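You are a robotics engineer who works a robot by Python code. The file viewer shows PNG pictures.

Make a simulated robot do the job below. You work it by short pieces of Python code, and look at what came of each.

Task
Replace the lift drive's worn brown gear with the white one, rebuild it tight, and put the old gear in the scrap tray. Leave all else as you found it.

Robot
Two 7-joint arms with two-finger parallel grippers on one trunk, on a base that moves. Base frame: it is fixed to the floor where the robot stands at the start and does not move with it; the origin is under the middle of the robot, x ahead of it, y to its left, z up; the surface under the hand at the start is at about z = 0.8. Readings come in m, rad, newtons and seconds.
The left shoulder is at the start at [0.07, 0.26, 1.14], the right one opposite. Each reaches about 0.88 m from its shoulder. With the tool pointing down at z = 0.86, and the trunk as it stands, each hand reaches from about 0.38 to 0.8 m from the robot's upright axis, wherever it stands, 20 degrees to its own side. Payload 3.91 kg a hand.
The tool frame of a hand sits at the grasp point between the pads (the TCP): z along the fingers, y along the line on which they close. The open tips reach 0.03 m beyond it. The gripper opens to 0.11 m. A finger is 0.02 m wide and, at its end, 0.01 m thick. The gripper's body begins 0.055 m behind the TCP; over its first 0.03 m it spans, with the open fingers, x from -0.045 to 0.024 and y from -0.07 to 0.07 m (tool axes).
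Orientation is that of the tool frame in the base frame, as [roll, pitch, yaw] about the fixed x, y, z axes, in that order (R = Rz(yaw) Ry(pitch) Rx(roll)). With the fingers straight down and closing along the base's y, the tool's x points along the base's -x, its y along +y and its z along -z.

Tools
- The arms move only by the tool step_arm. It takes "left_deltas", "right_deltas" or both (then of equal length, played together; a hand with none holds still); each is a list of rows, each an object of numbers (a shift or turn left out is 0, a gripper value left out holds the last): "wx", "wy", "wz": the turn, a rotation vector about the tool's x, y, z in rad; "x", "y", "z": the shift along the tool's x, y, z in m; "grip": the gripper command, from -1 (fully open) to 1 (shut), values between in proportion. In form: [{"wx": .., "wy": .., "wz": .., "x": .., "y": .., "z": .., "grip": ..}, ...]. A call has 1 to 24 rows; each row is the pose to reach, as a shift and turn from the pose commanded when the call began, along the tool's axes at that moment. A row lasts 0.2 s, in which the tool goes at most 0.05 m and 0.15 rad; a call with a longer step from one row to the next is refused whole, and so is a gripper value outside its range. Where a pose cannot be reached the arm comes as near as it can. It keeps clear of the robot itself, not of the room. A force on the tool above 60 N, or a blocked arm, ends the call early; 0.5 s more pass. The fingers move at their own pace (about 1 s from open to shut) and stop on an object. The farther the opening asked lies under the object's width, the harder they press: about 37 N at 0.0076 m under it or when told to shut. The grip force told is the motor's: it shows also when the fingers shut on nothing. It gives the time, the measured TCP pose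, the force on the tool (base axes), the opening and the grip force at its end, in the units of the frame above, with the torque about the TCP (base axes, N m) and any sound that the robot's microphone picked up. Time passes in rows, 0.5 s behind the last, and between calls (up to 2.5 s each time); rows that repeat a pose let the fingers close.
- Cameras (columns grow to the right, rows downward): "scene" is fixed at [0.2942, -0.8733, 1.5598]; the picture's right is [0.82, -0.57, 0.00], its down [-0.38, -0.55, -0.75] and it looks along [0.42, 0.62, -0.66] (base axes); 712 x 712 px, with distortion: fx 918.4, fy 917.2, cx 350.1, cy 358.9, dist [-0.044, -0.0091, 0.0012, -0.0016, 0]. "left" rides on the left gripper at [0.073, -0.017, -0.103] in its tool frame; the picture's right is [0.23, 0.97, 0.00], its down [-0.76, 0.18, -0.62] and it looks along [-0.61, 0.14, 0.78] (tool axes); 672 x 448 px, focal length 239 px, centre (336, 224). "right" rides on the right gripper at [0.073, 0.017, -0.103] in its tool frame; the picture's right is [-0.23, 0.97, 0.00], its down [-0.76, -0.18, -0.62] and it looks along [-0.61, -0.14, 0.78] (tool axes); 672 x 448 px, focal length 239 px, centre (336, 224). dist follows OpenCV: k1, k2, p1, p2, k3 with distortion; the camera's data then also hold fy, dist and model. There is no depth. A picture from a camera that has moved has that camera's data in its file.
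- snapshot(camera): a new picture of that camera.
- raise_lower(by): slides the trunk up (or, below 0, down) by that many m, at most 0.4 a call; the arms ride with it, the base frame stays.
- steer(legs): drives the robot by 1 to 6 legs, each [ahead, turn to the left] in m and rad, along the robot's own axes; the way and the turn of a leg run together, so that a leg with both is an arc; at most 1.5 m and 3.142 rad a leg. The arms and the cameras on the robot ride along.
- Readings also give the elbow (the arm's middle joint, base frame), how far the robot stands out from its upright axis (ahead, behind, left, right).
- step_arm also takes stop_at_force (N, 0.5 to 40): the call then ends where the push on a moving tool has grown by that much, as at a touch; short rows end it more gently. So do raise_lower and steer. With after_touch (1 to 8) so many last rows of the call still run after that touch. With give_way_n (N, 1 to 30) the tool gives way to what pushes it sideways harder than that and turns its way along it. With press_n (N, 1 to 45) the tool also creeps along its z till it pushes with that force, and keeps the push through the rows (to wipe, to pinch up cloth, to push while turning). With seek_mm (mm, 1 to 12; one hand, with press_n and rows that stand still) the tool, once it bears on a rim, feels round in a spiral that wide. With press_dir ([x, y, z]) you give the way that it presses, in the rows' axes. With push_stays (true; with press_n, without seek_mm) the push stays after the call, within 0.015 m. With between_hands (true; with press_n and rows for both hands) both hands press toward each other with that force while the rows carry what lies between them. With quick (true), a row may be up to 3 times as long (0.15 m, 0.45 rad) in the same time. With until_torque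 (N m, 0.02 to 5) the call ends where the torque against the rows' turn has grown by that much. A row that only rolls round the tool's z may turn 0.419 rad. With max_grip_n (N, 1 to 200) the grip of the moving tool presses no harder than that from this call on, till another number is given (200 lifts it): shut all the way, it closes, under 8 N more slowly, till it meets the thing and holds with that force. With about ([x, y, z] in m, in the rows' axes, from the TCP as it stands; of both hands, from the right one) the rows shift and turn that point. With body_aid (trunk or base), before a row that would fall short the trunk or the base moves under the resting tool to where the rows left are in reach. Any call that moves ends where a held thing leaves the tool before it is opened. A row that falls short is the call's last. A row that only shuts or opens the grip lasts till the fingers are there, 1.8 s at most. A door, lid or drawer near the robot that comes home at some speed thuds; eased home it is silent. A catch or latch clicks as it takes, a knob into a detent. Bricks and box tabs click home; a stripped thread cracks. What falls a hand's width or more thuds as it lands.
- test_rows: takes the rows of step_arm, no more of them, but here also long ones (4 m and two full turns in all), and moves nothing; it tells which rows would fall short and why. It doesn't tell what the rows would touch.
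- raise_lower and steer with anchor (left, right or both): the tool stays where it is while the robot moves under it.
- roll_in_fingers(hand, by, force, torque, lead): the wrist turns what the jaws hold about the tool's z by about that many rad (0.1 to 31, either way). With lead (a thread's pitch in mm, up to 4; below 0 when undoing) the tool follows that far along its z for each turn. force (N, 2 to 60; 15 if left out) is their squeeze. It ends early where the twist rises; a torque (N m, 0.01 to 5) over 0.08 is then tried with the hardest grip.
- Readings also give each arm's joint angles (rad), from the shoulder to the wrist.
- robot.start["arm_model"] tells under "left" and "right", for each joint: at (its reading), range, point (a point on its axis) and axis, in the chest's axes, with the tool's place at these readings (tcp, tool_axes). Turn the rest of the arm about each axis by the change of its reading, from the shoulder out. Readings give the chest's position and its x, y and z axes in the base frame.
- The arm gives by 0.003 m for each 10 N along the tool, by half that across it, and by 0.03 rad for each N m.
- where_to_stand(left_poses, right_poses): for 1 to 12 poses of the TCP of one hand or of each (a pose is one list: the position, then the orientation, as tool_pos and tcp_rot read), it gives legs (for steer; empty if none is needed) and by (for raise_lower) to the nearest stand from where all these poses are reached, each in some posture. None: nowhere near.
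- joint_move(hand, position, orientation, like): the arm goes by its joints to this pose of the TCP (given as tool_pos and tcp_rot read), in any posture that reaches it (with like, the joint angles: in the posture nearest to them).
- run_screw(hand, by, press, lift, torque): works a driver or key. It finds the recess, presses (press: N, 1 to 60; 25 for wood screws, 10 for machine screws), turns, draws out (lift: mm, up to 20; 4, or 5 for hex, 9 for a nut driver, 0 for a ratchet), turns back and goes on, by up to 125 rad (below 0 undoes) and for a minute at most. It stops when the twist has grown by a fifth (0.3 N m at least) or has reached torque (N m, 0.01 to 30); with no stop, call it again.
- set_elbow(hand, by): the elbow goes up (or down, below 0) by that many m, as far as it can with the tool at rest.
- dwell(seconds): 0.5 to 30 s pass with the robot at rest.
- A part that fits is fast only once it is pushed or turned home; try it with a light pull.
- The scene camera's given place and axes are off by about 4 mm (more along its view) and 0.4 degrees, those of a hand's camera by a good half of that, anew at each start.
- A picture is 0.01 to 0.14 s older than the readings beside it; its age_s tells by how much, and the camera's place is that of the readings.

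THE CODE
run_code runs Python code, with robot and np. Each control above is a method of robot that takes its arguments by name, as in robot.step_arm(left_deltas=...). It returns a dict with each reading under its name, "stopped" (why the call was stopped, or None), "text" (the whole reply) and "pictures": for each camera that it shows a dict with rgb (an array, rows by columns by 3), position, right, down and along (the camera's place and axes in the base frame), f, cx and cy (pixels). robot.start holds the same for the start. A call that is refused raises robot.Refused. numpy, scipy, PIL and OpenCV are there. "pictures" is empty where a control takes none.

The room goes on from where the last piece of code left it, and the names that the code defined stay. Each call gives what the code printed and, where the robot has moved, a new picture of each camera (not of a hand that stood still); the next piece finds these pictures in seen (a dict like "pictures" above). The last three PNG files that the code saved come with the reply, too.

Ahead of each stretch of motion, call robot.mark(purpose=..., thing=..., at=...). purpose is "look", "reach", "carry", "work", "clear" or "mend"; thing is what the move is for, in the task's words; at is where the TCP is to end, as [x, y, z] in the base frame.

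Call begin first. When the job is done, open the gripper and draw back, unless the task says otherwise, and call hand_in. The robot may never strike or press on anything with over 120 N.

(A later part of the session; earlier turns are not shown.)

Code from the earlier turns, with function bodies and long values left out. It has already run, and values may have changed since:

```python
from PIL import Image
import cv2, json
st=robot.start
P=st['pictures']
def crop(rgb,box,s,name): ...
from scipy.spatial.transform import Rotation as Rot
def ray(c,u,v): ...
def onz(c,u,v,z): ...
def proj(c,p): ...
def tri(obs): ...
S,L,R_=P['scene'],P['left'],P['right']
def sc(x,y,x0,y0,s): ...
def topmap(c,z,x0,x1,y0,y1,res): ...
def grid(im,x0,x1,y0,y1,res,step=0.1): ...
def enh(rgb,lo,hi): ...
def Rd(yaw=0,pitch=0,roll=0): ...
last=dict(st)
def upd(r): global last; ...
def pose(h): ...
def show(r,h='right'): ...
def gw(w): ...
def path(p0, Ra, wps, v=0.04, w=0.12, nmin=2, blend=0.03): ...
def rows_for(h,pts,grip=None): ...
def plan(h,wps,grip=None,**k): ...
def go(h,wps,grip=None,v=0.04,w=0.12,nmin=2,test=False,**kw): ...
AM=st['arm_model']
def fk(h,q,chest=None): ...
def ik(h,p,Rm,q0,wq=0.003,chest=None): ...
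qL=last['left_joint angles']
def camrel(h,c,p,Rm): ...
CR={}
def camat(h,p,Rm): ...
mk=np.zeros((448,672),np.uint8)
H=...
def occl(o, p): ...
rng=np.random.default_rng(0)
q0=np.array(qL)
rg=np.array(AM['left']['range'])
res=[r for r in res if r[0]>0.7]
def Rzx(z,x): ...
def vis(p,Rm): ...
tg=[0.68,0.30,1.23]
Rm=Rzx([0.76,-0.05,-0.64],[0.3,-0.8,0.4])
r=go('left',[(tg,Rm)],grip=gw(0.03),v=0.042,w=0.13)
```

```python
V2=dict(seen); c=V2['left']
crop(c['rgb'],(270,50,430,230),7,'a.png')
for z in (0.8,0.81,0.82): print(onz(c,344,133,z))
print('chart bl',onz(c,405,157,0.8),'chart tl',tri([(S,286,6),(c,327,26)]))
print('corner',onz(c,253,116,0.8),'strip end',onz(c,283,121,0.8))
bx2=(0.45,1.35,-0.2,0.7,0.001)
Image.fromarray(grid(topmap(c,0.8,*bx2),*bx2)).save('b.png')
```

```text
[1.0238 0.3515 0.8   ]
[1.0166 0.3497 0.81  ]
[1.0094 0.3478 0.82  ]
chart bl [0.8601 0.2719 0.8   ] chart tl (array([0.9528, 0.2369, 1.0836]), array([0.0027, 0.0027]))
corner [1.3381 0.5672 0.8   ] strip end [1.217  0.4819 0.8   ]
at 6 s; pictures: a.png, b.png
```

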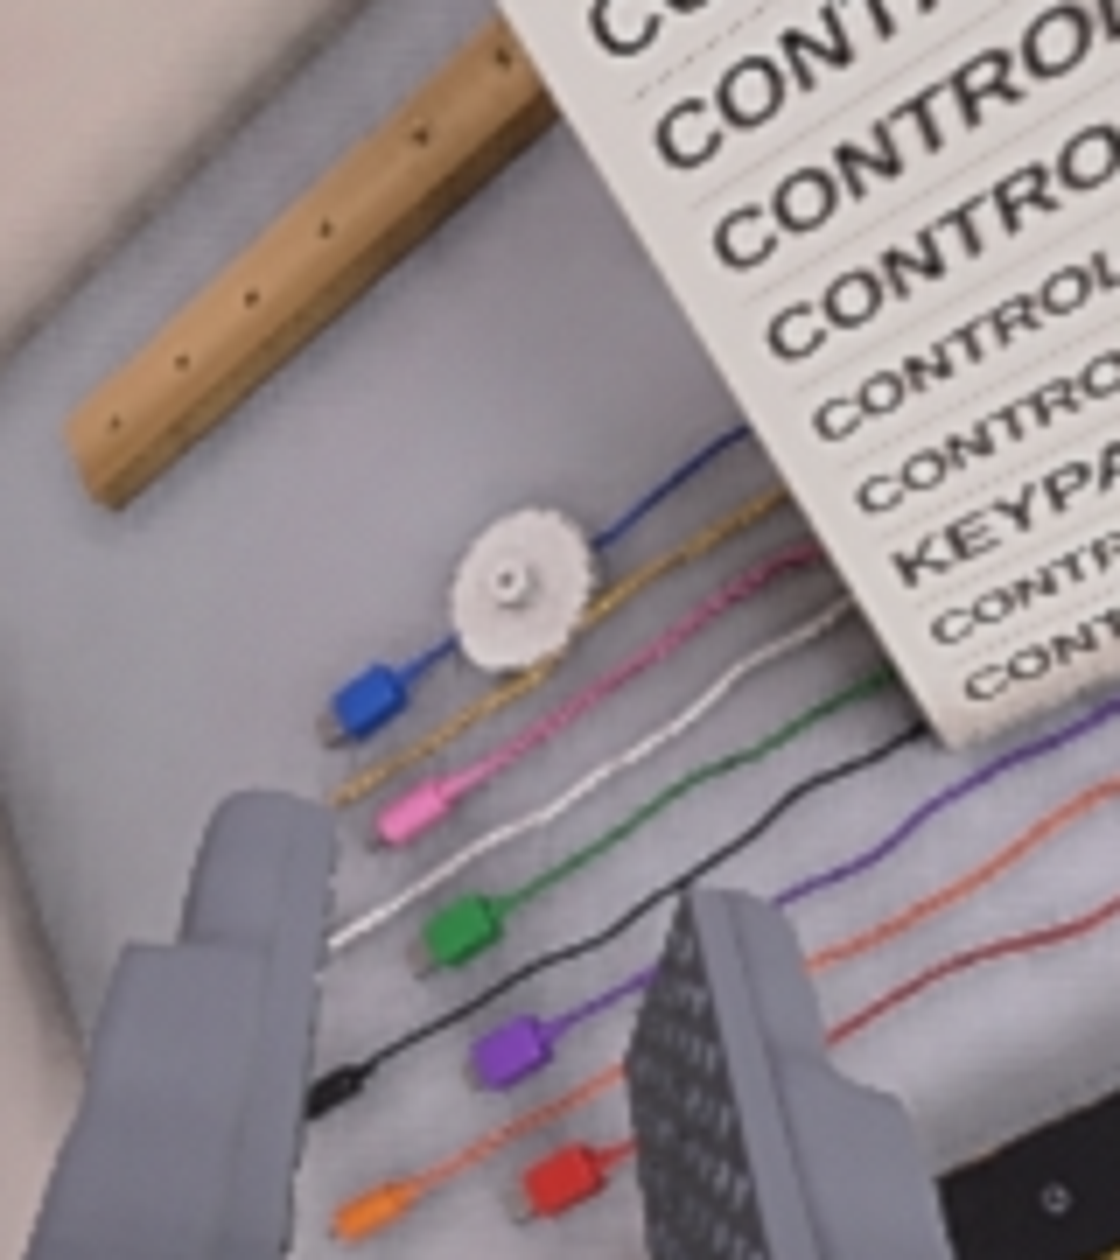

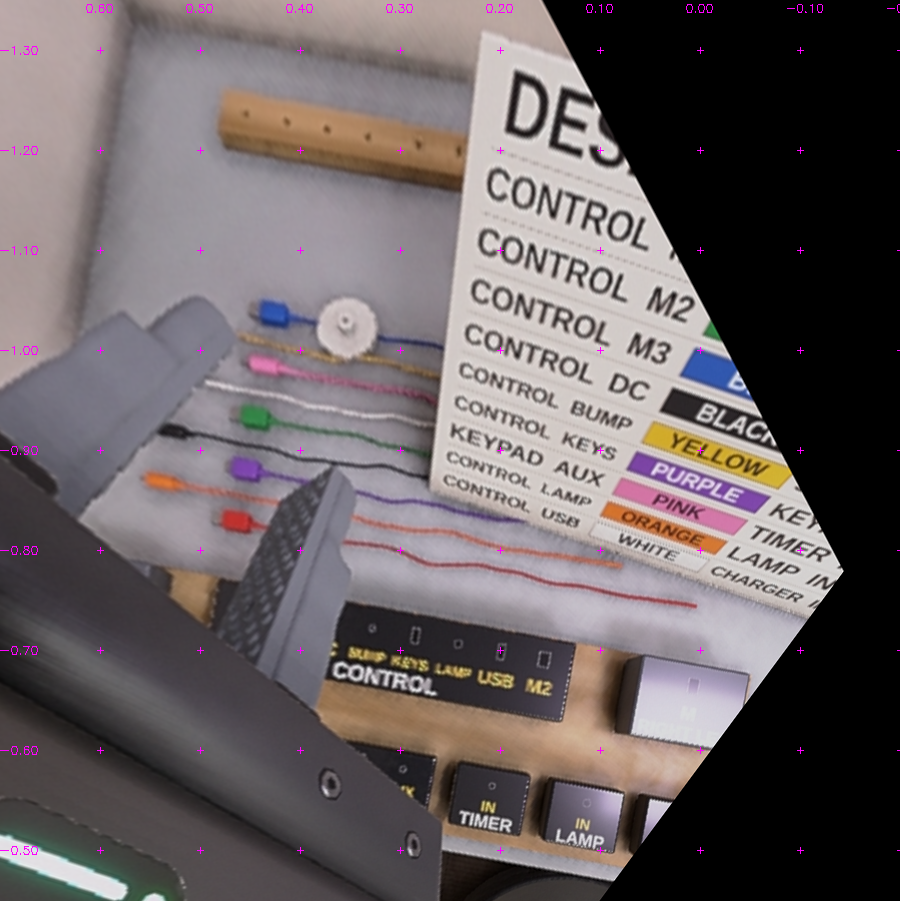

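```python
def eul(Rm): return [float(a) for a in Rot.from_matrix(Rm).as_euler('xyz')]
for yw,pt in((0,0),(90,0),(0,15),(0,30)):
    print(yw,pt,robot.where_to_stand(left_poses=[[1.017,0.35,0.845]+eul(Rd(yw,pt)),[0.99,0.35,0.93]+eul(Rd(yw,pt))])['text'])
print('edge',[onz(L,u,v,0.8) for u,v in((5,58),(300,167),(400,205),(585,285))])
print('edge V2',[onz(c,u,v,0.8) for u,v in((530,300),(668,270))])
print('thing R',onz(R_,645,72,0),onz(R_,668,65,0),'leg R',onz(R_,220,100,0),'leg L',onz(L,440,172,0),onz(L,480,140,0))
print('base rim',onz(L,365,51,0.0),onz(L,365,51,0.15),onz(L,365,51,0.25),onz(c,572,335,0.1),onz(c,572,335,0.2))
crop(c['rgb'],(520,230,672,448),5,'a.png')
crop(enh(L['rgb'],0,110),(0,0,672,300),2,'b.png')
crop(enh(R_['rgb'],0,110),(0,0,672,150),2,'c.png')
```

```text
0 0 legs: [[0.45, 0.0]]
by: 0.0
90 0 legs: [[0.45, 0.0]]
by: 0.0
0 15 legs: [[0.375, 0.0]]
by: 0.0
0 30 legs: [[0.0, 0.244], [0.3092, 0.0], [0.0, -0.244]]
by: -0.1
edge [array([ 0.365 , -0.4458,  0.8   ]), array([ 0.4275, -0.0579,  0.8   ]), array([0.4606, 0.1349, 0.8   ]), array([0.5797, 0.6804, 0.8   ])]
edge V2 [array([0.5002, 0.2583, 0.8   ]), array([0.4651, 0.0934, 0.8   ])]
thing R [0.671  0.6368 0.    ] [0.6647 0.7099 0.    ] leg R [ 0.3847 -1.0241  0.    ] leg L [0.6801 0.6358 0.    ] [0.4795 0.7423 0.    ]
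base rim [0.271  0.0865 0.    ] [0.2674 0.0703 0.15  ] [0.2651 0.0595 0.25  ] [0.1651 0.2285 0.1   ] [0.203  0.2305 0.2   ]
at 6 s; pictures: scene, a.png, b.png, c.png
```

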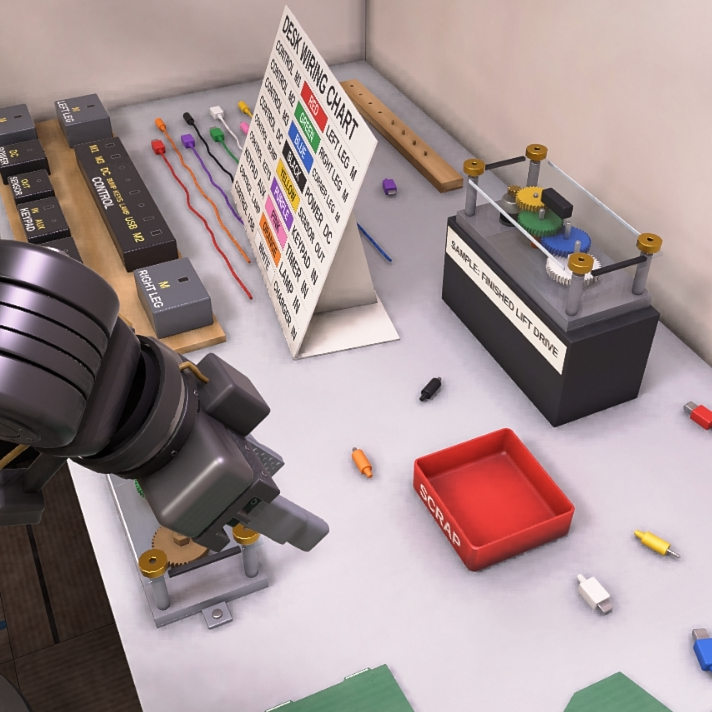

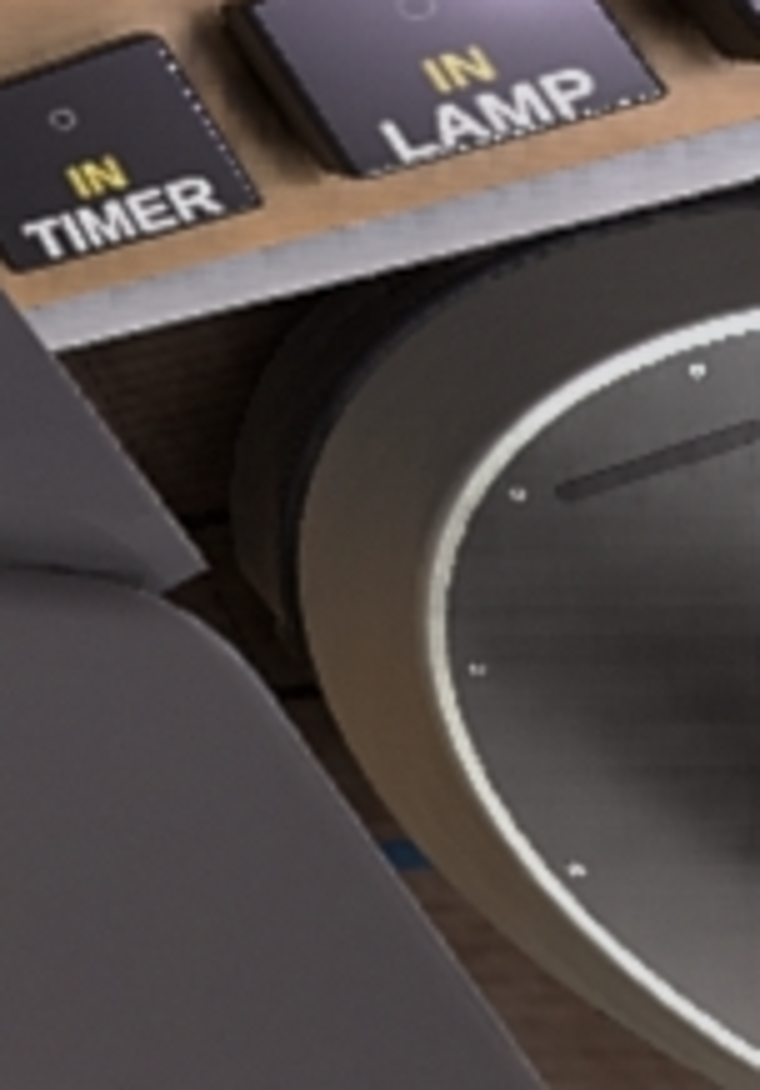

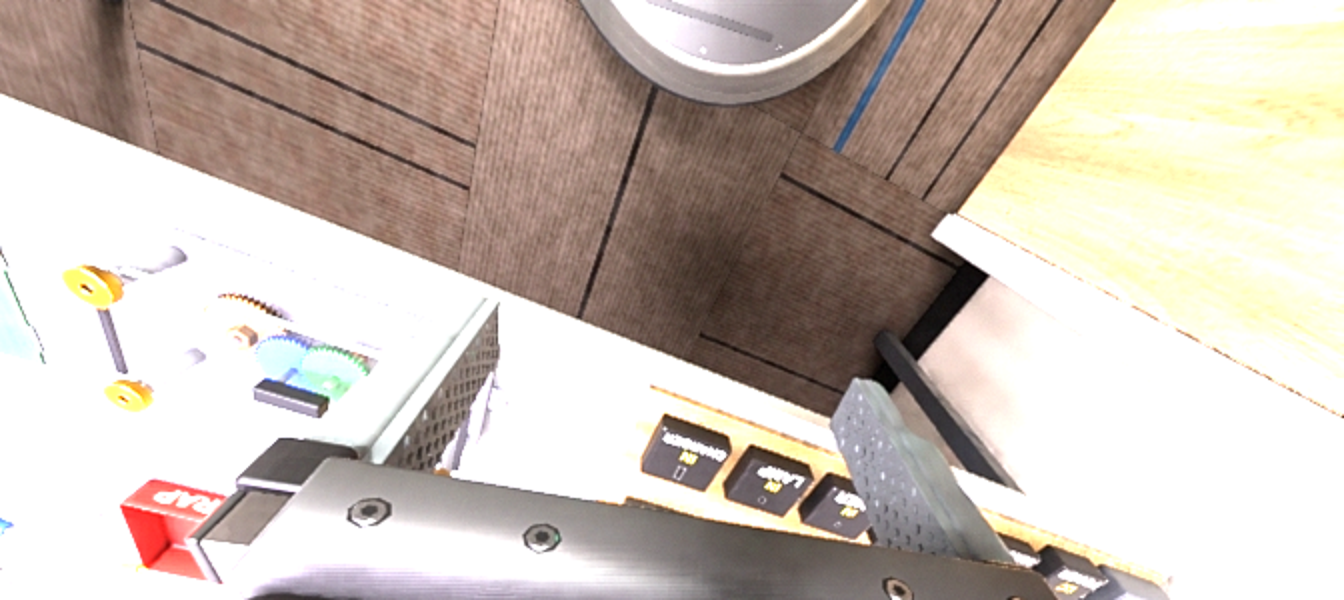

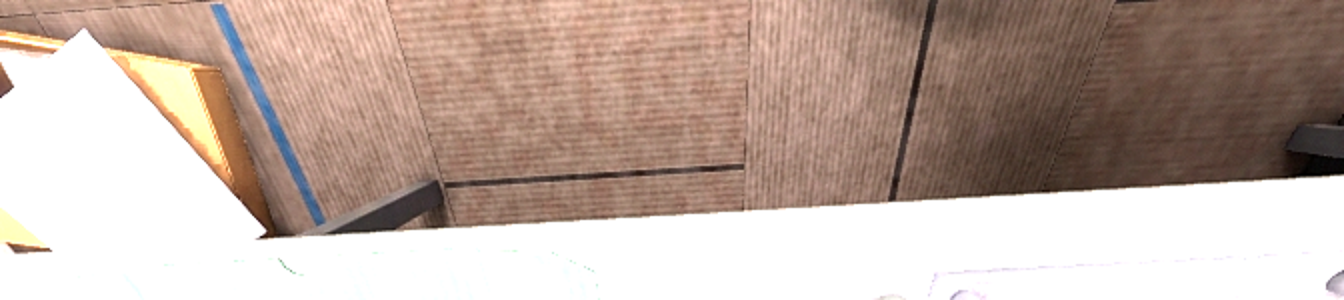

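```python
def ikb(h,p,Rm,q0,bx=0,by=0,bh=0,dz=0):
    Rb=Rot.from_euler('z',bh).as_matrix()
    pl=Rb.T@(np.array(p)-[bx,by,dz]); q,e=ik(h,pl,Rb.T@Rm,q0,chest=[0,0,1.14])
    J=fk(h,q,[0,0,1.14])[2]@Rb.T+[bx,by,dz]
    return q,e,J
qL2=last['left_joint angles']
for pt in (0,10,20,30):
  for dz in (0,-0.08):
    for bx_ in np.arange(0.15,0.46,0.015):
        Rm=Rd(0,pt)@Rot.from_euler('z',-90,degrees=True).as_matrix()
        q,e,J=ikb('left',[1.017,0.35,0.845],Rm,qL2,bx_,0,0,dz)
        if e<0.002 and q[3]>0.3:
            print(pt,dz,round(bx_,3),q,'elbow',J[3],'wrist',J[5]);break
```

```text
0 0 0.315 [ 1.6435  0.1832 -2.5156  0.5147 -1.062   0.8207 -2.6208] elbow [0.7611 0.3115 1.1422] wrist [1.0169 0.35   1.035 ]
0 -0.08 0.33 [ 1.8712  0.2632 -2.5156  0.8149 -1.0777  0.7862 -2.5278] elbow [0.7608 0.3414 1.1455] wrist [1.017 0.35  1.035]
10 0 0.27 [ 1.632   0.1928 -2.5156  0.4987 -0.8575  0.7273 -2.4965] elbow [0.7156 0.3151 1.1378] wrist [0.984  0.35   1.0321]
10 -0.08 0.27 [ 1.7637  0.1874 -2.5156  0.5146 -0.995   0.7926 -2.5767] elbow [0.7129 0.3131 1.1072] wrist [0.9839 0.35   1.0321]
20 0 0.225 [ 1.5471  0.1504 -2.5156  0.3015 -0.7146  0.6994 -2.4675] elbow [0.671  0.2991 1.1059] wrist [0.9515 0.35   1.0235]
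20 -0.08 0.225 [ 1.7238  0.1838 -2.5156  0.4506 -0.8024  0.7083 -2.4781] elbow [0.6697 0.3117 1.0923] wrist [0.952  0.35   1.0235]
30 0 0.195 [ 1.5755  0.2122 -2.5152  0.4647 -0.5007  0.4848 -2.3267] elbow [0.6387 0.3223 1.1166] wrist [0.922  0.35   1.0096]
30 -0.08 0.195 [ 1.7344  0.2442 -2.4606  0.5725 -0.635   0.4903 -2.3902] elbow [0.6357 0.333  1.0968] wrist [0.922  0.35   1.0096]
at 6 s; pictures: none, as the robot has not moved
```

```python
for v in (290,320,350,380,410,440): print(v,onz(c,671,v,0.25),onz(c,671,v,0.3))
print([onz(L,u,0,0.3) for u in (320,360,400)])
def edge_d(x,y): return (0.44+0.176*y-x)*0.985
def chart_gap(J,p):
    a=np.array([0.86,0.272,0.8]);b=np.array([0.953,0.237,1.084])
    E=a+np.linspace(0,1,30)[:,None]*(b-a)
    pts=np.vstack([J[3]+np.linspace(0,1,30)[:,None]*(J[5]-J[3]),J[5]+np.linspace(0,1,20)[:,None]*(p-J[5])])
    return np.linalg.norm(E[:,None]-pts[None],axis=2).min()
G=np.array([1.017,0.35,0.845])
for pt in (0,10,15):
 for by_,bh in((0,0),(-0.02,-0.2),(0.05,-0.2),(0.08,-0.35),(0.1,-0.5),(0.03,-0.35)):
    for bx_ in np.arange(0.1,0.46,0.01):
        Rm=Rd(0,pt)@Rot.from_euler('z',-90,degrees=True).as_matrix()
        q,e,J=ikb('left',G,Rm,qL2,bx_,by_,bh,0)
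        if e<0.002 and q[3]>0.35:
            print(pt,'stand',round(bx_,3),by_,bh,'d %.3f'%edge_d(bx_,by_),q,'elbow',J[3],'gap %.3f'%chart_gap(J,G));break
```

```text
290 [ 0.2436 -0.0412  0.25  ] [ 0.2615 -0.0276  0.3   ]
320 [0.1752 0.0095 0.25  ] [0.1963 0.0207 0.3   ]
350 [0.1073 0.0599 0.25  ] [0.1315 0.0688 0.3   ]
380 [0.0398 0.1099 0.25  ] [0.0671 0.1165 0.3   ]
410 [-0.0274  0.1597  0.25  ] [0.003 0.164 0.3  ]
440 [-0.0941  0.2091  0.25  ] [-0.0606  0.2112  0.3   ]
[array([ 0.186 , -0.0963,  0.3   ]), array([0.1614, 0.0076, 0.3   ]), array([0.1368, 0.1115, 0.3   ])]
0 stand 0.32 0 0 d 0.118 [ 1.6892  0.2243 -2.5156  0.6528 -0.9993  0.7708 -2.5342] elbow [0.7632 0.3269 1.1591] gap 0.104
0 stand 0.28 -0.02 -0.2 d 0.154 [ 1.7085  0.5018 -2.5156  0.6807 -1.0224  0.7331 -2.6079] elbow [0.7671 0.3164 1.1618] gap 0.101
0 stand 0.26 0.05 -0.2 d 0.186 [ 1.6186  0.3123 -2.5156  0.4348 -1.1091  0.8405 -2.6321] elbow [0.759  0.3155 1.1323] gap 0.099
0 stand 0.23 0.08 -0.35 d 0.221 [ 1.682   0.5004 -2.5156  0.6029 -1.0499  0.7651 -2.5244] elbow [0.7624 0.3392 1.1527] gap 0.107
0 stand 0.2 0.1 -0.5 d 0.254 [ 1.6895  0.6601 -2.5156  0.5951 -1.0709  0.7522 -2.5524] elbow [0.7633 0.3371 1.1517] gap 0.107
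0 stand 0.24 0.03 -0.35 d 0.202 [ 1.7113  0.6032 -2.5156  0.6685 -1.0404  0.7266 -2.5782] elbow [0.7661 0.3277 1.1601] gap 0.104
10 stand 0.27 0 0 d 0.167 [ 1.632   0.1928 -2.5156  0.4987 -0.8575  0.7273 -2.4965] elbow [0.7156 0.3151 1.1378] gap 0.102
10 stand 0.23 -0.02 -0.2 d 0.203 [ 1.6629  0.4795 -2.5156  0.5705 -0.8486  0.6889 -2.5385] elbow [0.7198 0.3081 1.1466] gap 0.101
10 stand 0.22 0.05 -0.2 d 0.225 [ 1.6592  0.3672 -2.5156  0.5702 -0.8543  0.6811 -2.4303] elbow [0.7172 0.3362 1.1467] gap 0.106
10 stand 0.18 0.08 -0.35 d 0.270 [ 1.6141  0.4623 -2.5156  0.4334 -0.9013  0.7373 -2.4854] elbow [0.7137 0.3248 1.1298] gap 0.104
10 stand 0.15 0.1 -0.5 d 0.303 [ 1.624   0.6266 -2.5156  0.4476 -0.9044  0.7251 -2.495 ] elbow [0.7146 0.3243 1.1317] gap 0.104
10 stand 0.19 0.03 -0.35 d 0.251 [ 1.6616  0.579  -2.5156  0.5535 -0.868   0.6839 -2.5121] elbow [0.7184 0.3186 1.1445] gap 0.103
15 stand 0.25 0 0 d 0.187 [ 1.6284  0.2036 -2.5156  0.5102 -0.7569  0.6639 -2.4362] elbow [0.695  0.3191 1.1365] gap 0.103
15 stand 0.21 -0.02 -0.2 d 0.223 [ 1.6579  0.4891 -2.5156  0.5788 -0.7481  0.6303 -2.4816] elbow [0.6989 0.3116 1.1447] gap 0.102
15 stand 0.2 0.05 -0.2 d 0.245 [ 1.6519  0.3745 -2.5156  0.5704 -0.7641  0.6192 -2.3824] elbow [0.6969 0.339  1.144 ] gap 0.106
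15 stand 0.16 0.08 -0.35 d 0.290 [ 1.6152  0.477  -2.5156  0.4581 -0.7964  0.6676 -2.4179] elbow [0.6933 0.3303 1.1301] gap 0.105
15 stand 0.13 0.1 -0.5 d 0.323 [ 1.6246  0.6407 -2.5156  0.4707 -0.8004  0.6568 -2.4293] elbow [0.6941 0.3297 1.1317] gap 0.105
15 stand 0.17 0.03 -0.35 d 0.271 [ 1.6568  0.5888 -2.5156  0.5624 -0.7689  0.6237 -2.4559] elbow [0.6978 0.3222 1.1428] gap 0.104
at 6 s; pictures: none, as the robot has not moved
```

```python
qR=last['right_joint angles']
def margin(h,q):
    rg=np.array(AM[h]['range']); return np.minimum(q-rg[:,0],rg[:,1]-q)
for stand in ((0.225,0,-0.5,0),(0.225,0,-0.5,0.1),(0.12,0.057,-0.5,0)):
    print('stand',stand,'d',edge_d(*stand[:2]))
    for yw in (0,90):
        q,e,J=ikb('left',G,Rd(yw),qL2,*stand);print(' L gear',yw,q,round(e,4),'elbow',J[3],'gap',chart_gap(J,G))
    for yw in (0,80):
        q,e,J=ikb('left',[0.474,-0.32,0.86],Rd(yw),qL,*stand);print(' L drive',yw,q,round(e,4),J[3])
    for p in ([0.43,-0.363,0.9],[0.465,-0.16,0.9],[0.55,-0.18,0.9],[0.474,-0.32,0.86],[0.62,-0.3,0.83],[0.77,-0.44,0.87]):
        q,e,J=ikb('right',p,Rd(80),[0.5,1.6,-0.5,2.0,-1,0.5,0.8],*stand);print(' R',p,q,round(e,4),'elbow',J[3])
```

```text
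stand (0.225, 0, -0.5, 0) d 0.211775
 L gear 0 [ 2.048   0.9303 -2.5156  1.8855 -1.1769 -0.1905 -2.952 ] 0.7544 elbow [0.7492 0.3438 1.2281] gap 0.005925453300965473
 L gear 90 [ 1.754   0.864  -2.5156  0.7005 -1.0765  0.6727 -2.6876] 0.0001 elbow [0.7714 0.3127 1.1625] gap 0.09970299787444124
 L drive 0 [ 1.6114 -0.3514 -1.6648  1.5263 -1.4161  0.0384 -2.3321] 0.0764 [ 0.6372 -0.1098  1.1512]
 L drive 80 [ 1.6115 -0.3514 -1.6648  1.5263 -1.4161  0.0384 -0.9357] 0.0763 [ 0.6372 -0.1098  1.1512]
 R [0.43, -0.363, 0.9] [ 2.2507  0.3304 -2.5156  2.4633 -0.6687 -0.0169  1.4754] 0.0157 elbow [ 0.3734 -0.4974  1.3494]
 R [0.465, -0.16, 0.9] [ 1.7359 -0.0742 -1.6093  2.3807 -1.4161  0.0764  2.1324] 0.0001 elbow [ 0.5149 -0.3873  1.2006]
 R [0.55, -0.18, 0.9] [ 1.7353 -0.0128 -1.6566  2.0536 -1.4161  0.1048  1.7421] 0.0 elbow [ 0.5065 -0.4092  1.1994]
 R [0.474, -0.32, 0.86] [ 1.6539  0.4178 -1.7463  2.3536 -1.4161 -0.0457  1.6002] 0.0 elbow [ 0.4152 -0.5432  1.1645]
 R [0.62, -0.3, 0.83] [ 1.567   0.1892 -1.7259  1.697  -1.4161 -0.0231  1.1809] 0.0 elbow [ 0.4732 -0.4786  1.1339]
 R [0.77, -0.44, 0.87] [ 1.7244 -0.1283 -2.4455  0.6513 -1.0593  0.7828  0.5976] 0.0002 elbow [ 0.5209 -0.3801  1.1736]
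stand (0.225, 0, -0.5, 0.1) d 0.211775
 L gear 0 [ 1.7947  0.8533 -2.5156  1.7147 -1.0125 -0.2465 -2.952 ] 0.7644 elbow [0.7716 0.3094 1.2737] gap 0.009396802075204104
 L gear 90 [ 1.4769  0.8068 -2.5156  0.5668 -0.8039  0.7464 -2.534 ] 0.0001 elbow [0.7742 0.2936 1.1891] gap 0.09486816305661373
 L drive 0 [ 1.3322 -0.3514 -1.7123  1.3742 -1.4161 -0.2091 -2.4923] 0.0785 [ 0.628  -0.1047  1.1544]
 L drive 80 [ 1.3322 -0.3514 -1.7124  1.3743 -1.4161 -0.2091 -1.096 ] 0.0784 [ 0.628  -0.1047  1.1544]
 R [0.43, -0.363, 0.9] [ 1.4942  0.5888 -1.8152  2.3809 -1.4161 -0.2512  1.455 ] 0.0001 elbow [ 0.3625 -0.5822  1.2074]
 R [0.465, -0.16, 0.9] [ 1.504  -0.0944 -1.8286  2.2557 -1.4161 -0.2105  2.017 ] 0.0001 elbow [ 0.5201 -0.3827  1.2072]
 R [0.55, -0.18, 0.9] [ 1.4975 -0.0262 -1.7664  1.9437 -1.4161 -0.1387  1.6409] 0.0 elbow [ 0.5111 -0.4065  1.2064]
 R [0.474, -0.32, 0.86] [ 1.3856  0.4172 -1.8009  2.1834 -1.4161 -0.3135  1.436 ] 0.0 elbow [ 0.4093 -0.5401  1.1673]
 R [0.62, -0.3, 0.83] [ 1.3029  0.1769 -1.6612  1.5118 -1.4161 -0.2548  1.0016] 0.0 elbow [ 0.4635 -0.4678  1.1374]
 R [0.77, -0.44, 0.87] [ 1.4859 -0.1918 -2.5156  0.4007 -0.9879  0.7769  0.5562] 0.0078 elbow [ 0.5248 -0.3574  1.1838]
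stand (0.12, 0.057, -0.5, 0) d 0.32508152
 L gear 0 [ 1.9387  0.7514 -2.5156  1.5119 -0.9688 -0.0182 -2.952 ] 0.8463 elbow [0.6681 0.3335 1.2203] gap 0.011451402386591902
 L gear 90 [ 1.576   0.6419 -2.5156  0.3203 -1.003   0.8352 -2.6494] 0.1839 elbow [0.6834 0.2875 1.1164] gap 0.09708251950497054
 L drive 0 [ 1.6027 -0.3514 -1.6848  1.094  -1.4161  0.0775 -2.7598] 0.0918 [ 0.5323 -0.0529  1.1475]
 L drive 80 [ 1.6027 -0.3514 -1.6849  1.094  -1.4161  0.0776 -1.3635] 0.0917 [ 0.5323 -0.0529  1.1476]
 R [0.43, -0.363, 0.9] [ 1.767   0.5775 -1.7715  2.015  -1.4161  0.1087  1.104 ] 0.0 elbow [ 0.2582 -0.521   1.1992]
 R [0.465, -0.16, 0.9] [ 1.7355  0.0693 -1.6777  1.9915 -1.4161  0.111   1.5967] 0.0 elbow [ 0.3881 -0.3804  1.1991]
 R [0.55, -0.18, 0.9] [ 1.7336  0.0064 -1.7235  1.5862 -1.4161  0.1605  1.2544] 0.0 elbow [ 0.3988 -0.3593  1.1968]
 R [0.474, -0.32, 0.86] [ 1.6473  0.4142 -1.7417  1.8597 -1.4161  0.0275  1.1163] 0.0 elbow [ 0.3114 -0.4854  1.1624]
 R [0.62, -0.3, 0.83] [ 1.559   0.0335 -1.7449  1.0085 -1.4161  0.083   0.6571] 0.0001 elbow [ 0.398  -0.3707  1.1303]
 R [0.77, -0.44, 0.87] [ 1.6416 -0.1535 -2.5156  0.3952 -0.9394  0.8308  0.5547] 0.2573 elbow [ 0.4196 -0.3164  1.1413]
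at 6 s; pictures: none, as the robot has not moved
```

```python
p,Rm=pose('left')
q,e,J=ikb('left',p+[0.225,0,0],Rm,qL2,0.225,0,-0.5,0);print(q,e,J[3])
robot.mark(purpose='reach',thing='white gear',at=[0.905,0.30,1.23])
r=upd(robot.steer(legs=[[0.225,0]]));show(r,'left');print(r['robot x, y, heading'])
if r['stopped'] is None and e<0.003:
    r=upd(robot.steer(legs=[[0,-0.5]],anchor='left'));print(r['text'])
```

```text
[ 2.9171  1.1909 -2.3437  1.8176 -1.4161 -0.161  -1.6757] 0.15935296563791718 [0.6256 0.469  1.2918]
t 8.2 stop None | p [0.9086 0.298  1.2296] yaw 132.8 z [ 0.7628 -0.0497 -0.6448] F [0.3, -0.3, -0.3] M [0.01, -0.01, -0.02] w 0.03 gf 0.1
[0.2239, 0.0014, -0.004]
at 8 s; pictures: scene, right, left
```

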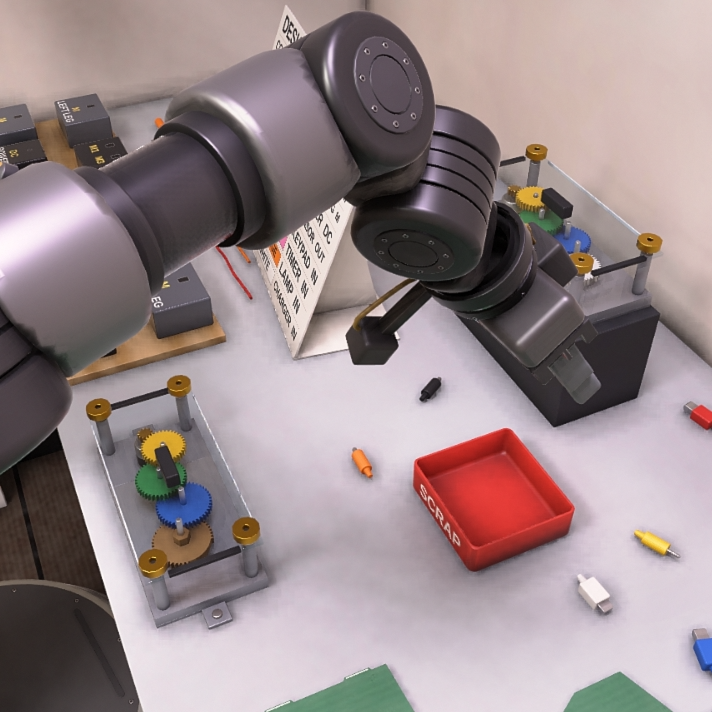

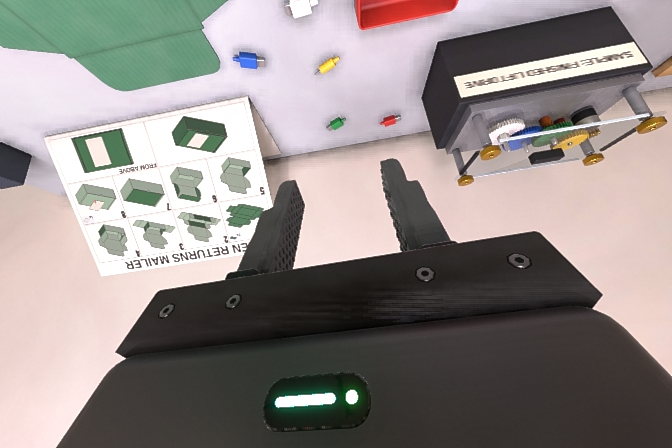

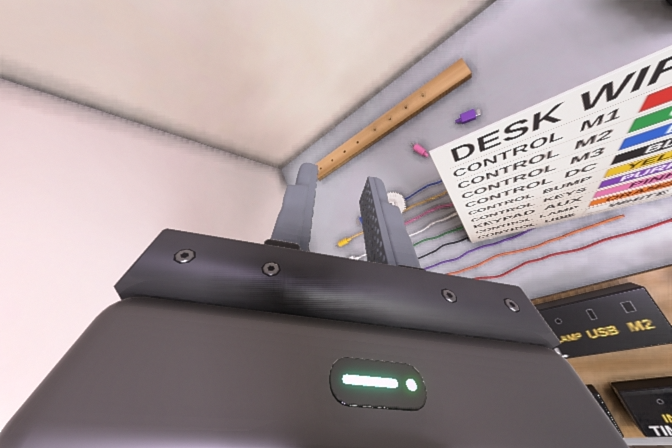

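```python
V3=dict(seen)
def avg(cam,n=6):
    ps=[]
    for i in range(n):
        r=robot.snapshot(camera=cam); ps.append(r['pictures'][cam])
    c=dict(ps[-1]); c['rgb']=np.mean([p['rgb'].astype(float) for p in ps],0).round().astype(np.uint8)
    return c
S3=avg('scene')
crop(S3['rgb'],(70,360,290,640),5,'a.png')
robot.mark(purpose='reach',thing='white gear',at=[0.97,-0.06,1.23])
r=upd(robot.steer(legs=[[0,-0.5]]));print(r['text'])
```

```text
time_s: 10.2
left_tool_pos: [0.9681, -0.0613, 1.229]
left_tcp_rot: [-2.366, -0.447, -1.719]
left_contact_force: [0.2, 0.1, 0.8]
left_moment: [0.0, 0.0, -0.01]
left_grip_width: 0.03
left_finger_force: 0.0
left_joint angles: [2.257, 0.674, -1.775, 1.538, -1.21, -0.101, -1.73]
left_elbow: [0.7339, 0.2636, 1.3357]
right_tool_pos: [0.3665, -0.6998, 1.1406]
right_tcp_rot: [3.141, 0.609, 2.55]
right_contact_force: [1.0, -0.3, 0.3]
right_moment: [0.0, 0.03, 0.0]
right_grip_width: 0.0502
right_finger_force: 0.0
right_joint angles: [0.141, 2.126, 0.052, 1.976, -0.979, 0.234, 2.281]
right_elbow: [0.0155, -0.5458, 1.3439]
trunk travel left (down, up): [-0.65, 0.29]
robot x, y, heading: [0.2266, 0.0002, -0.499]
stands out: [0.72, 0.284, 0.55, 0.661]
chest position: [0.2273, 0.0003, 1.1386]
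chest axes: [[0.8777, -0.4792, -0.0003], [0.4792, 0.8777, -0.0007], [0.0006, 0.0005, 1.0]]
at 10 s; pictures: scene, right, left, a.png
```

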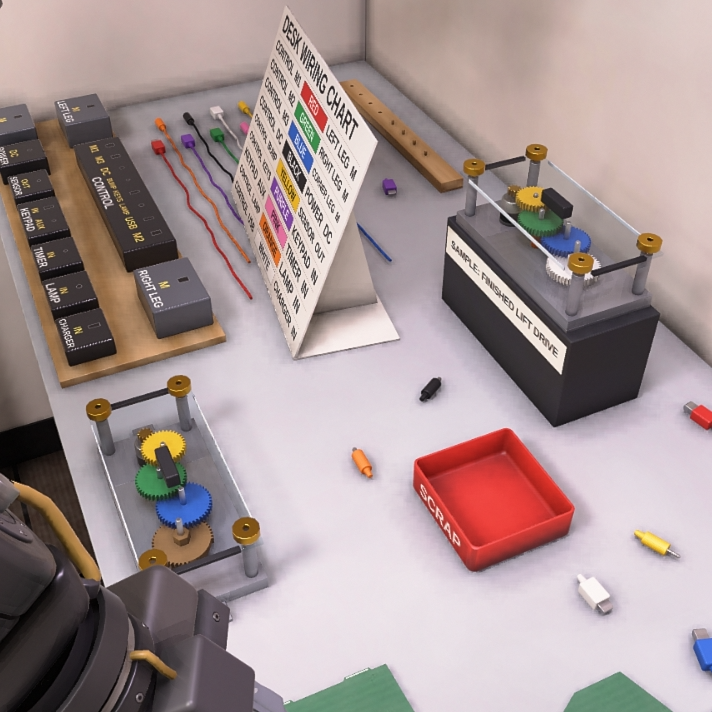

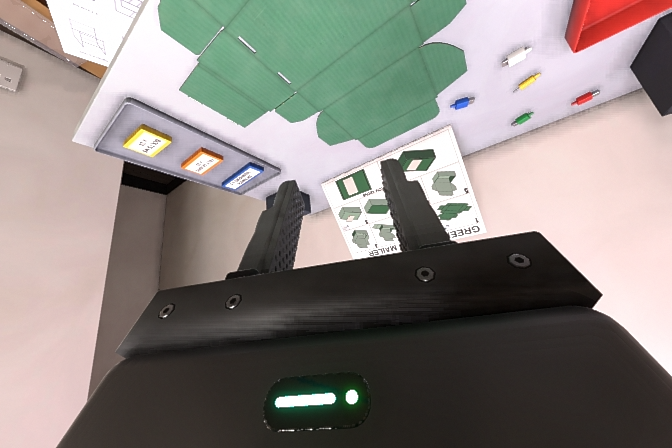

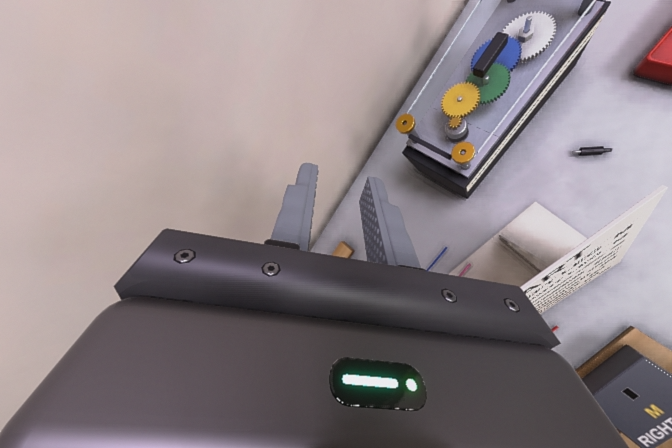

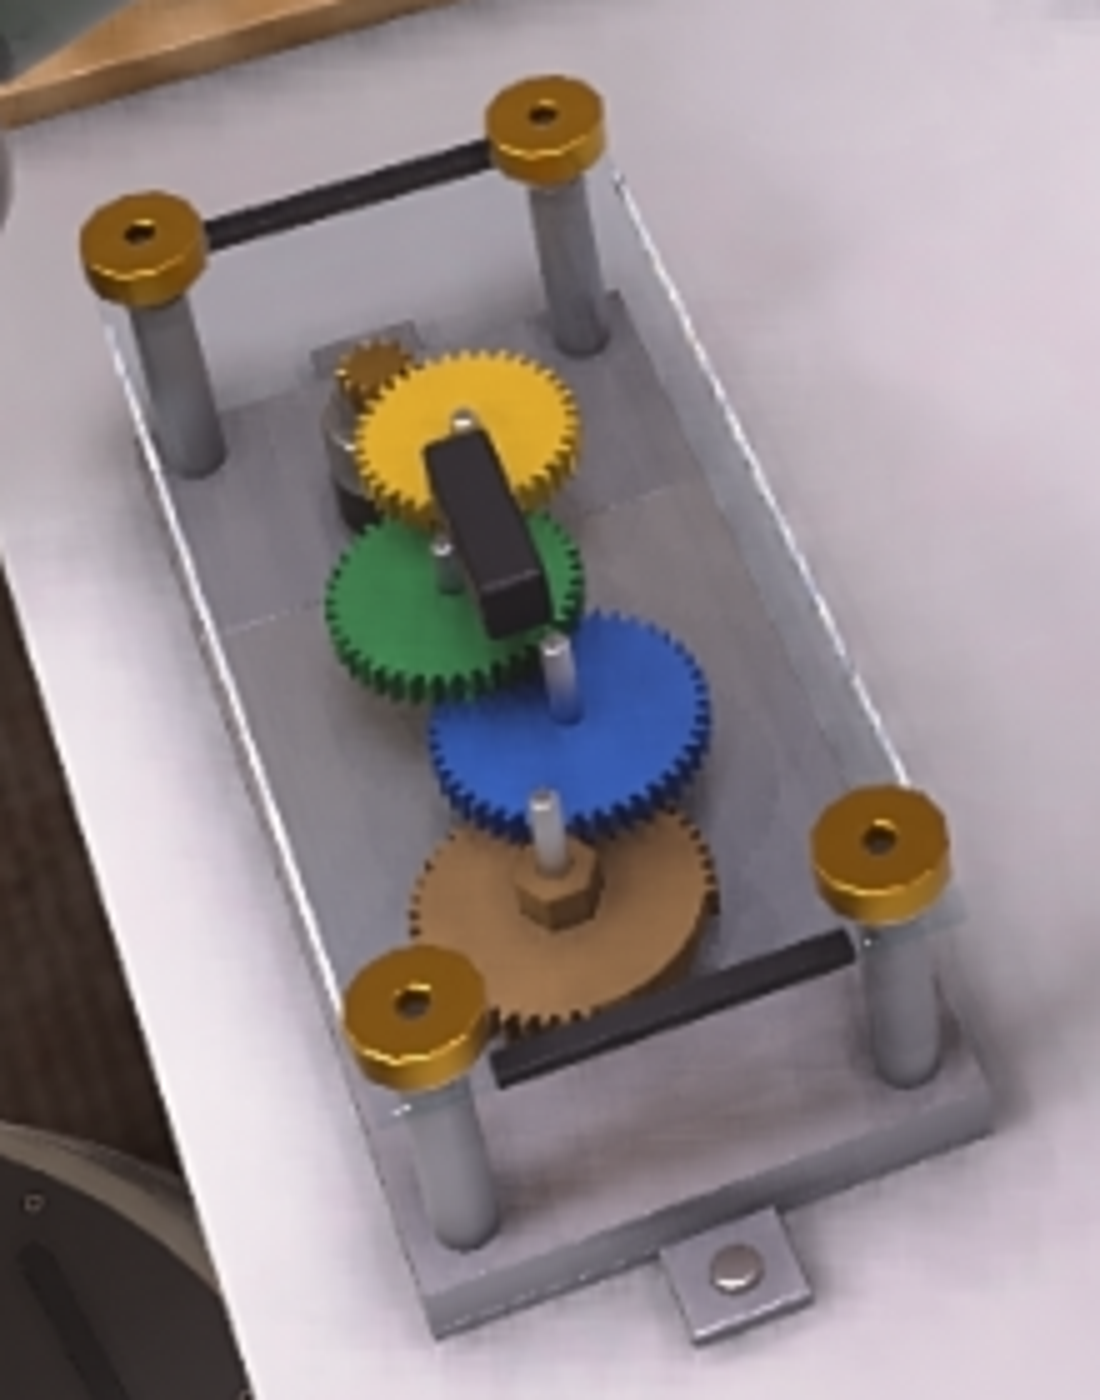

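```python
V4=dict(seen)
def simpath(h,wps,fn=None,**k):
    p0,Ra=pose(h); q=np.array(last[h+'_joint angles']); out=[]
    for p,Rm,s in path(p0,Ra,wps,**k):
        q,e=ik(h,p,Rm,q); J=fk(h,q)[2]
        out.append((p,Rm,q,e,J))
    return out
def handpts(h,p,Rm):
    s=-1 if h=='left' else 1
    loc=[(x,y,z) for x in(-0.045,0.024) for y in(-0.07,0.07) for z in(-0.055,-0.12)]+[(0,-0.04,0.03),(0,0.04,0.03)]+[(0.1,s*0.017+y,z) for y in(-0.025,0.025) for z in(-0.09,-0.14)]
    return p+np.array(loc)@Rm.T
ca,cb,cc,cd=map(np.array,([0.728,-0.128,0.8],[0.86,0.272,0.8],[0.953,0.237,1.084],[0.824,-0.156,1.085]))
CH=np.array([ca+(cb-ca)*u+(cd-ca)*v for u in np.linspace(0,1,41) for v in np.linspace(0,1,31)])
def dchart(pts): return np.linalg.norm(np.atleast_2d(pts)[:,None]-CH[None],axis=2).min()
def report(h,wps,**k):
    for p,Rm,q,e,J in simpath(h,wps,**k):
        arm=np.vstack([J[3]+np.linspace(0,1,15)[:,None]*(J[5]-J[3]),J[5]+np.linspace(0,0.6,8)[:,None]*(p-J[5])])
        print(p,'e %.3f'%e,q,'elb',J[3],'hand %.3f arm %.3f'%(dchart(handpts(h,p,Rm)),dchart(arm)))
wps=[([0.97,0.28,1.21],Rd(0,22)@Rot.from_euler('z',-130,degrees=True).as_matrix()),([0.99,0.37,1.12],Rd(0,10)@Rot.from_euler('z',-145,degrees=True).as_matrix()),([1.015,0.355,0.92],Rd(150))]
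report('left',wps)
go('left',wps,test=True)
```

```text
[ 0.9682 -0.0415  1.2279] e 0.000 [ 2.2729  0.6956 -1.7792  1.5449 -1.2481 -0.0837 -1.7082] elb [0.7299 0.2726 1.3334] hand 0.117 arm 0.199
[ 0.9684 -0.002   1.2257] e 0.000 [ 2.3041  0.7431 -1.7904  1.5512 -1.3217 -0.0463 -1.6793] elb [0.7245 0.292  1.3334] hand 0.121 arm 0.197
[0.9686 0.0375 1.2235] e 0.000 [ 2.335   0.787  -1.805   1.5433 -1.3933 -0.0094 -1.6652] elb [0.7189 0.3099 1.3326] hand 0.119 arm 0.197
[0.9689 0.077  1.2213] e 0.000 [ 2.408   0.8189 -1.9031  1.5317 -1.4161  0.0555 -1.6512] elb [0.7074 0.3272 1.3392] hand 0.110 arm 0.196
[0.9691 0.1165 1.2191] e 0.000 [ 2.4984  0.8374 -2.0432  1.5108 -1.4161  0.1324 -1.6463] elb [0.6934 0.342  1.3488] hand 0.103 arm 0.196
[0.9693 0.156  1.2169] e 0.000 [ 2.5821  0.8445 -2.1866  1.4749 -1.4161  0.2082 -1.6563] elb [0.6802 0.3531 1.3576] hand 0.096 arm 0.196
[0.9695 0.1955 1.2147] e 0.000 [ 2.654   0.84   -2.3314  1.4234 -1.4161  0.2845 -1.6805] elb [0.6686 0.3602 1.366 ] hand 0.091 arm 0.196
[0.9697 0.2351 1.2125] e 0.000 [ 2.7086  0.8244 -2.4755  1.355  -1.4161  0.3635 -1.7182] elb [0.6596 0.3629 1.3739] hand 0.088 arm 0.197
[0.97   0.2746 1.2103] e 0.068 [ 2.7063  0.8565 -2.5156  1.3033 -1.4161  0.3592 -1.7375] elb [0.6616 0.3723 1.3647] hand 0.086 arm 0.193
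[0.9753 0.3038 1.1862] e 0.106 [ 2.6496  0.9032 -2.5156  1.2393 -1.4161  0.3495 -1.7423] elb [0.673  0.3796 1.3453] hand 0.071 arm 0.174
[0.9814 0.3315 1.1585] e 0.128 [ 2.5794  0.9406 -2.5156  1.1541 -1.4161  0.3557 -1.7571] elb [0.6847 0.3836 1.3258] hand 0.069 arm 0.160
[0.9876 0.3591 1.1309] e 0.144 [ 2.4999  0.9683 -2.5156  1.0506 -1.4161  0.3759 -1.7819] elb [0.6961 0.3847 1.3068] hand 0.085 arm 0.156
[0.993  0.3682 1.0962] e 0.118 [ 2.422   0.9777 -2.5156  0.9965 -1.4161  0.4018 -1.7877] elb [0.7066 0.3814 1.2919] hand 0.082 arm 0.145
[0.9979 0.3653 1.0571] e 0.067 [ 2.3387  0.969  -2.5156  0.9601 -1.4161  0.4365 -1.7891] elb [0.718  0.3729 1.2792] hand 0.058 arm 0.131
[1.0028 0.3623 1.0179] e 0.018 [ 2.2286  0.9391 -2.5156  0.8757 -1.4161  0.4973 -1.8148] elb [0.7335 0.3564 1.2638] hand 0.054 arm 0.124
[1.0077 0.3594 0.9787] e 0.000 [ 2.1031  0.9077 -2.5156  0.7907 -1.3803  0.5638 -1.8201] elb [0.7492 0.3392 1.242 ] hand 0.054 arm 0.124
[1.0126 0.3565 0.9396] e 0.000 [ 1.9785  0.8794 -2.5156  0.72   -1.322   0.6265 -1.7997] elb [0.762  0.324  1.2163] hand 0.060 arm 0.123
[1.015 0.355 0.92 ] e 0.000 [ 1.9067  0.8566 -2.5156  0.6628 -1.298   0.6691 -1.799 ] elb [0.7688 0.3136 1.2006] hand 0.066 arm 0.112
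left hand would fall short: row 10, 11, 12, 13, 14 (row 10: joint 3, 5 at its end (1 is at the shoulder); short by 0.029 m and 0.087 rad; another posture of the arm reaches the last pose; with body_aid the robot looks for a place from which the rows are in reach)
at 10 s; pictures: scene
```

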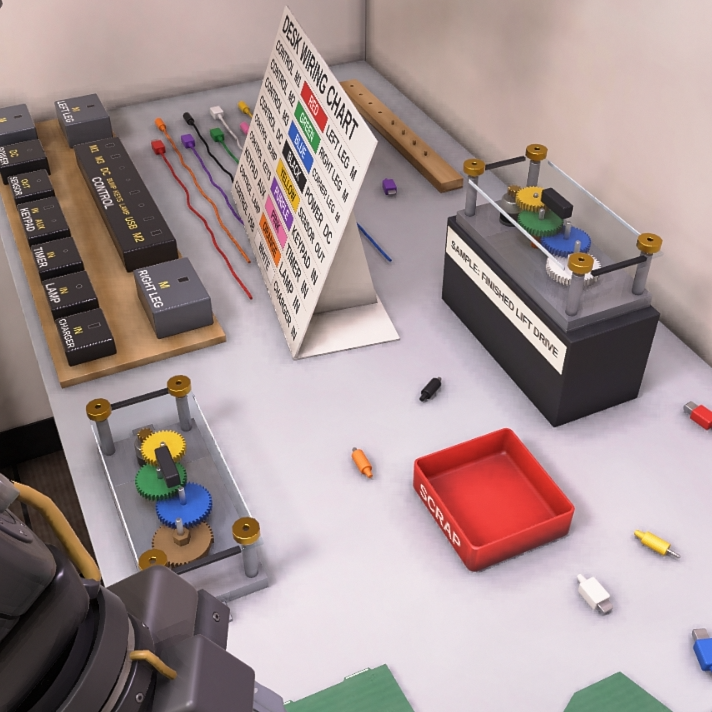

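```python
def Rl(yaw,lean=0,az=0):
    # tool down with given yaw, then leaned by lean deg so fingers point toward azimuth az
    a=np.radians(az); ax=np.array([np.sin(a),-np.cos(a),0])
    return Rot.from_rotvec(ax*np.radians(lean)).as_matrix()@Rd(yaw)
wps=[([0.99,0.29,1.20],Rl(130,38,15)),([1.015,0.38,1.09],Rl(142,24,20)),([1.015,0.355,0.92],Rl(150))]
report('left',wps)
go('left',wps,test=True)
```

```text
[ 0.9693 -0.0417  1.2274] e 0.000 [ 2.2719  0.6966 -1.7826  1.5555 -1.2432 -0.1042 -1.7069] elb [0.7301 0.2728 1.3329] hand 0.116 arm 0.198
[ 0.9718 -0.0026  1.2242] e 0.000 [ 2.3013  0.7465 -1.8     1.5846 -1.3075 -0.1072 -1.6719] elb [0.7251 0.2929 1.3319] hand 0.115 arm 0.194
[0.9742 0.0366 1.2209] e 0.000 [ 2.3302  0.7937 -1.8193  1.6022 -1.3697 -0.1092 -1.6466] elb [0.7198 0.3117 1.33  ] hand 0.115 arm 0.191
[0.9766 0.0758 1.2177] e 0.000 [ 2.3712  0.836  -1.8636  1.6109 -1.4161 -0.1042 -1.6275] elb [0.7126 0.3294 1.3297] hand 0.113 arm 0.188
[0.9791 0.1149 1.2145] e 0.000 [ 2.454   0.8649 -1.9867  1.617  -1.4161 -0.0756 -1.6066] elb [0.6999 0.3463 1.3365] hand 0.104 arm 0.185
[0.9815 0.1541 1.2112] e 0.000 [ 2.5328  0.8867 -2.1087  1.6108 -1.4161 -0.0509 -1.5972] elb [0.6878 0.3608 1.3421] hand 0.096 arm 0.183
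[0.984  0.1933 1.208 ] e 0.000 [ 2.6052  0.9021 -2.2278  1.5921 -1.4161 -0.03   -1.598 ] elb [0.6766 0.3728 1.3466] hand 0.088 arm 0.181
[0.9864 0.2324 1.2048] e 0.000 [ 2.6683  0.9118 -2.3416  1.5607 -1.4161 -0.0124 -1.608 ] elb [0.6669 0.3825 1.3501] hand 0.081 arm 0.179
[0.9889 0.2716 1.2015] e 0.000 [ 2.7196  0.9169 -2.4478  1.516  -1.4161  0.0023 -1.6263] elb [0.6591 0.3899 1.3527] hand 0.076 arm 0.177
[0.9936 0.303  1.1841] e 0.000 [ 2.7175  0.9426 -2.4997  1.4593 -1.4161  0.0154 -1.6484] elb [0.6606 0.397  1.3442] hand 0.073 arm 0.167
[1.0004 0.3276 1.1541] e 0.000 [ 2.6699  0.9835 -2.5075  1.3874 -1.4118  0.0345 -1.6759] elb [0.6688 0.4034 1.3271] hand 0.076 arm 0.152
[1.0073 0.3521 1.1241] e 0.000 [ 2.6115  1.0144 -2.5156  1.2967 -1.3995  0.0663 -1.7119] elb [0.6774 0.4066 1.3111] hand 0.073 arm 0.144
[1.0141 0.3767 1.0941] e 0.000 [ 2.5344  1.0343 -2.5156  1.1816 -1.3837  0.1125 -1.7587] elb [0.6876 0.4058 1.2954] hand 0.071 arm 0.148
[1.015  0.375  1.0563] e 0.000 [ 2.4267  1.0226 -2.5129  1.1151 -1.3622  0.194  -1.7459] elb [0.7027 0.3947 1.2823] hand 0.060 arm 0.134
[1.015  0.3693 1.0174] e 0.000 [ 2.3031  0.9987 -2.5064  1.0384 -1.3379  0.2919 -1.7344] elb [0.7196 0.3795 1.2669] hand 0.059 arm 0.125
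[1.015  0.3636 0.9784] e 0.000 [ 2.1659  0.9605 -2.5056  0.9341 -1.311   0.4128 -1.7356] elb [0.7378 0.3596 1.2475] hand 0.049 arm 0.122
[1.015  0.3579 0.9395] e 0.000 [ 2.0081  0.9012 -2.5156  0.7842 -1.2891  0.5701 -1.7581] elb [0.7576 0.3327 1.2209] hand 0.059 arm 0.122
[1.015 0.355 0.92 ] e 0.000 [ 1.9068  0.8566 -2.5156  0.6629 -1.298   0.6691 -1.799 ] elb [0.7688 0.3136 1.2007] hand 0.066 arm 0.112
every row is in reach
at 10 s; pictures: scene
```

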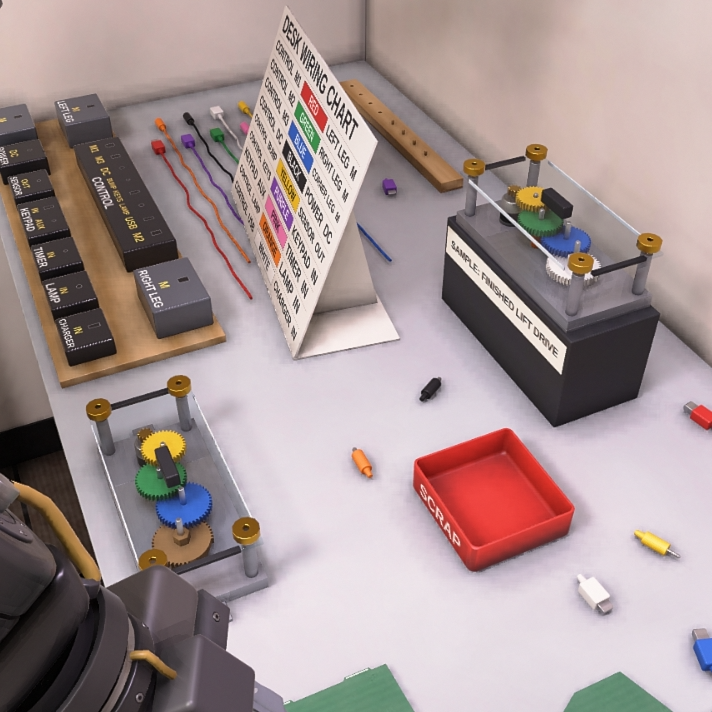

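```python
WPS_IN=wps
robot.mark(purpose='reach',thing='white gear',at=[1.015,0.355,0.92])
r=go('left',wps,grip=gw(0.05))
print(r['left_joint angles'],r['left_elbow'],r['chest position'])
W1=avg('left'); crop(W1['rgb'],(220,40,460,260),5,'a.png')
```

```text
t 14.2 stop None | p [1.0136 0.3541 0.9221] yaw 150.2 z [ 0.0045  0.0039 -1.    ] F [-0.4, 0.3, -0.6] M [0.0, -0.01, 0.03] w 0.0498 gf 0.0
[1.902, 0.864, -2.475, 0.661, -1.321, 0.632, -1.81] [0.7645, 0.3173, 1.2012] [0.2265, -0.0009, 1.14]
at 14 s; pictures: scene, left, a.png
```

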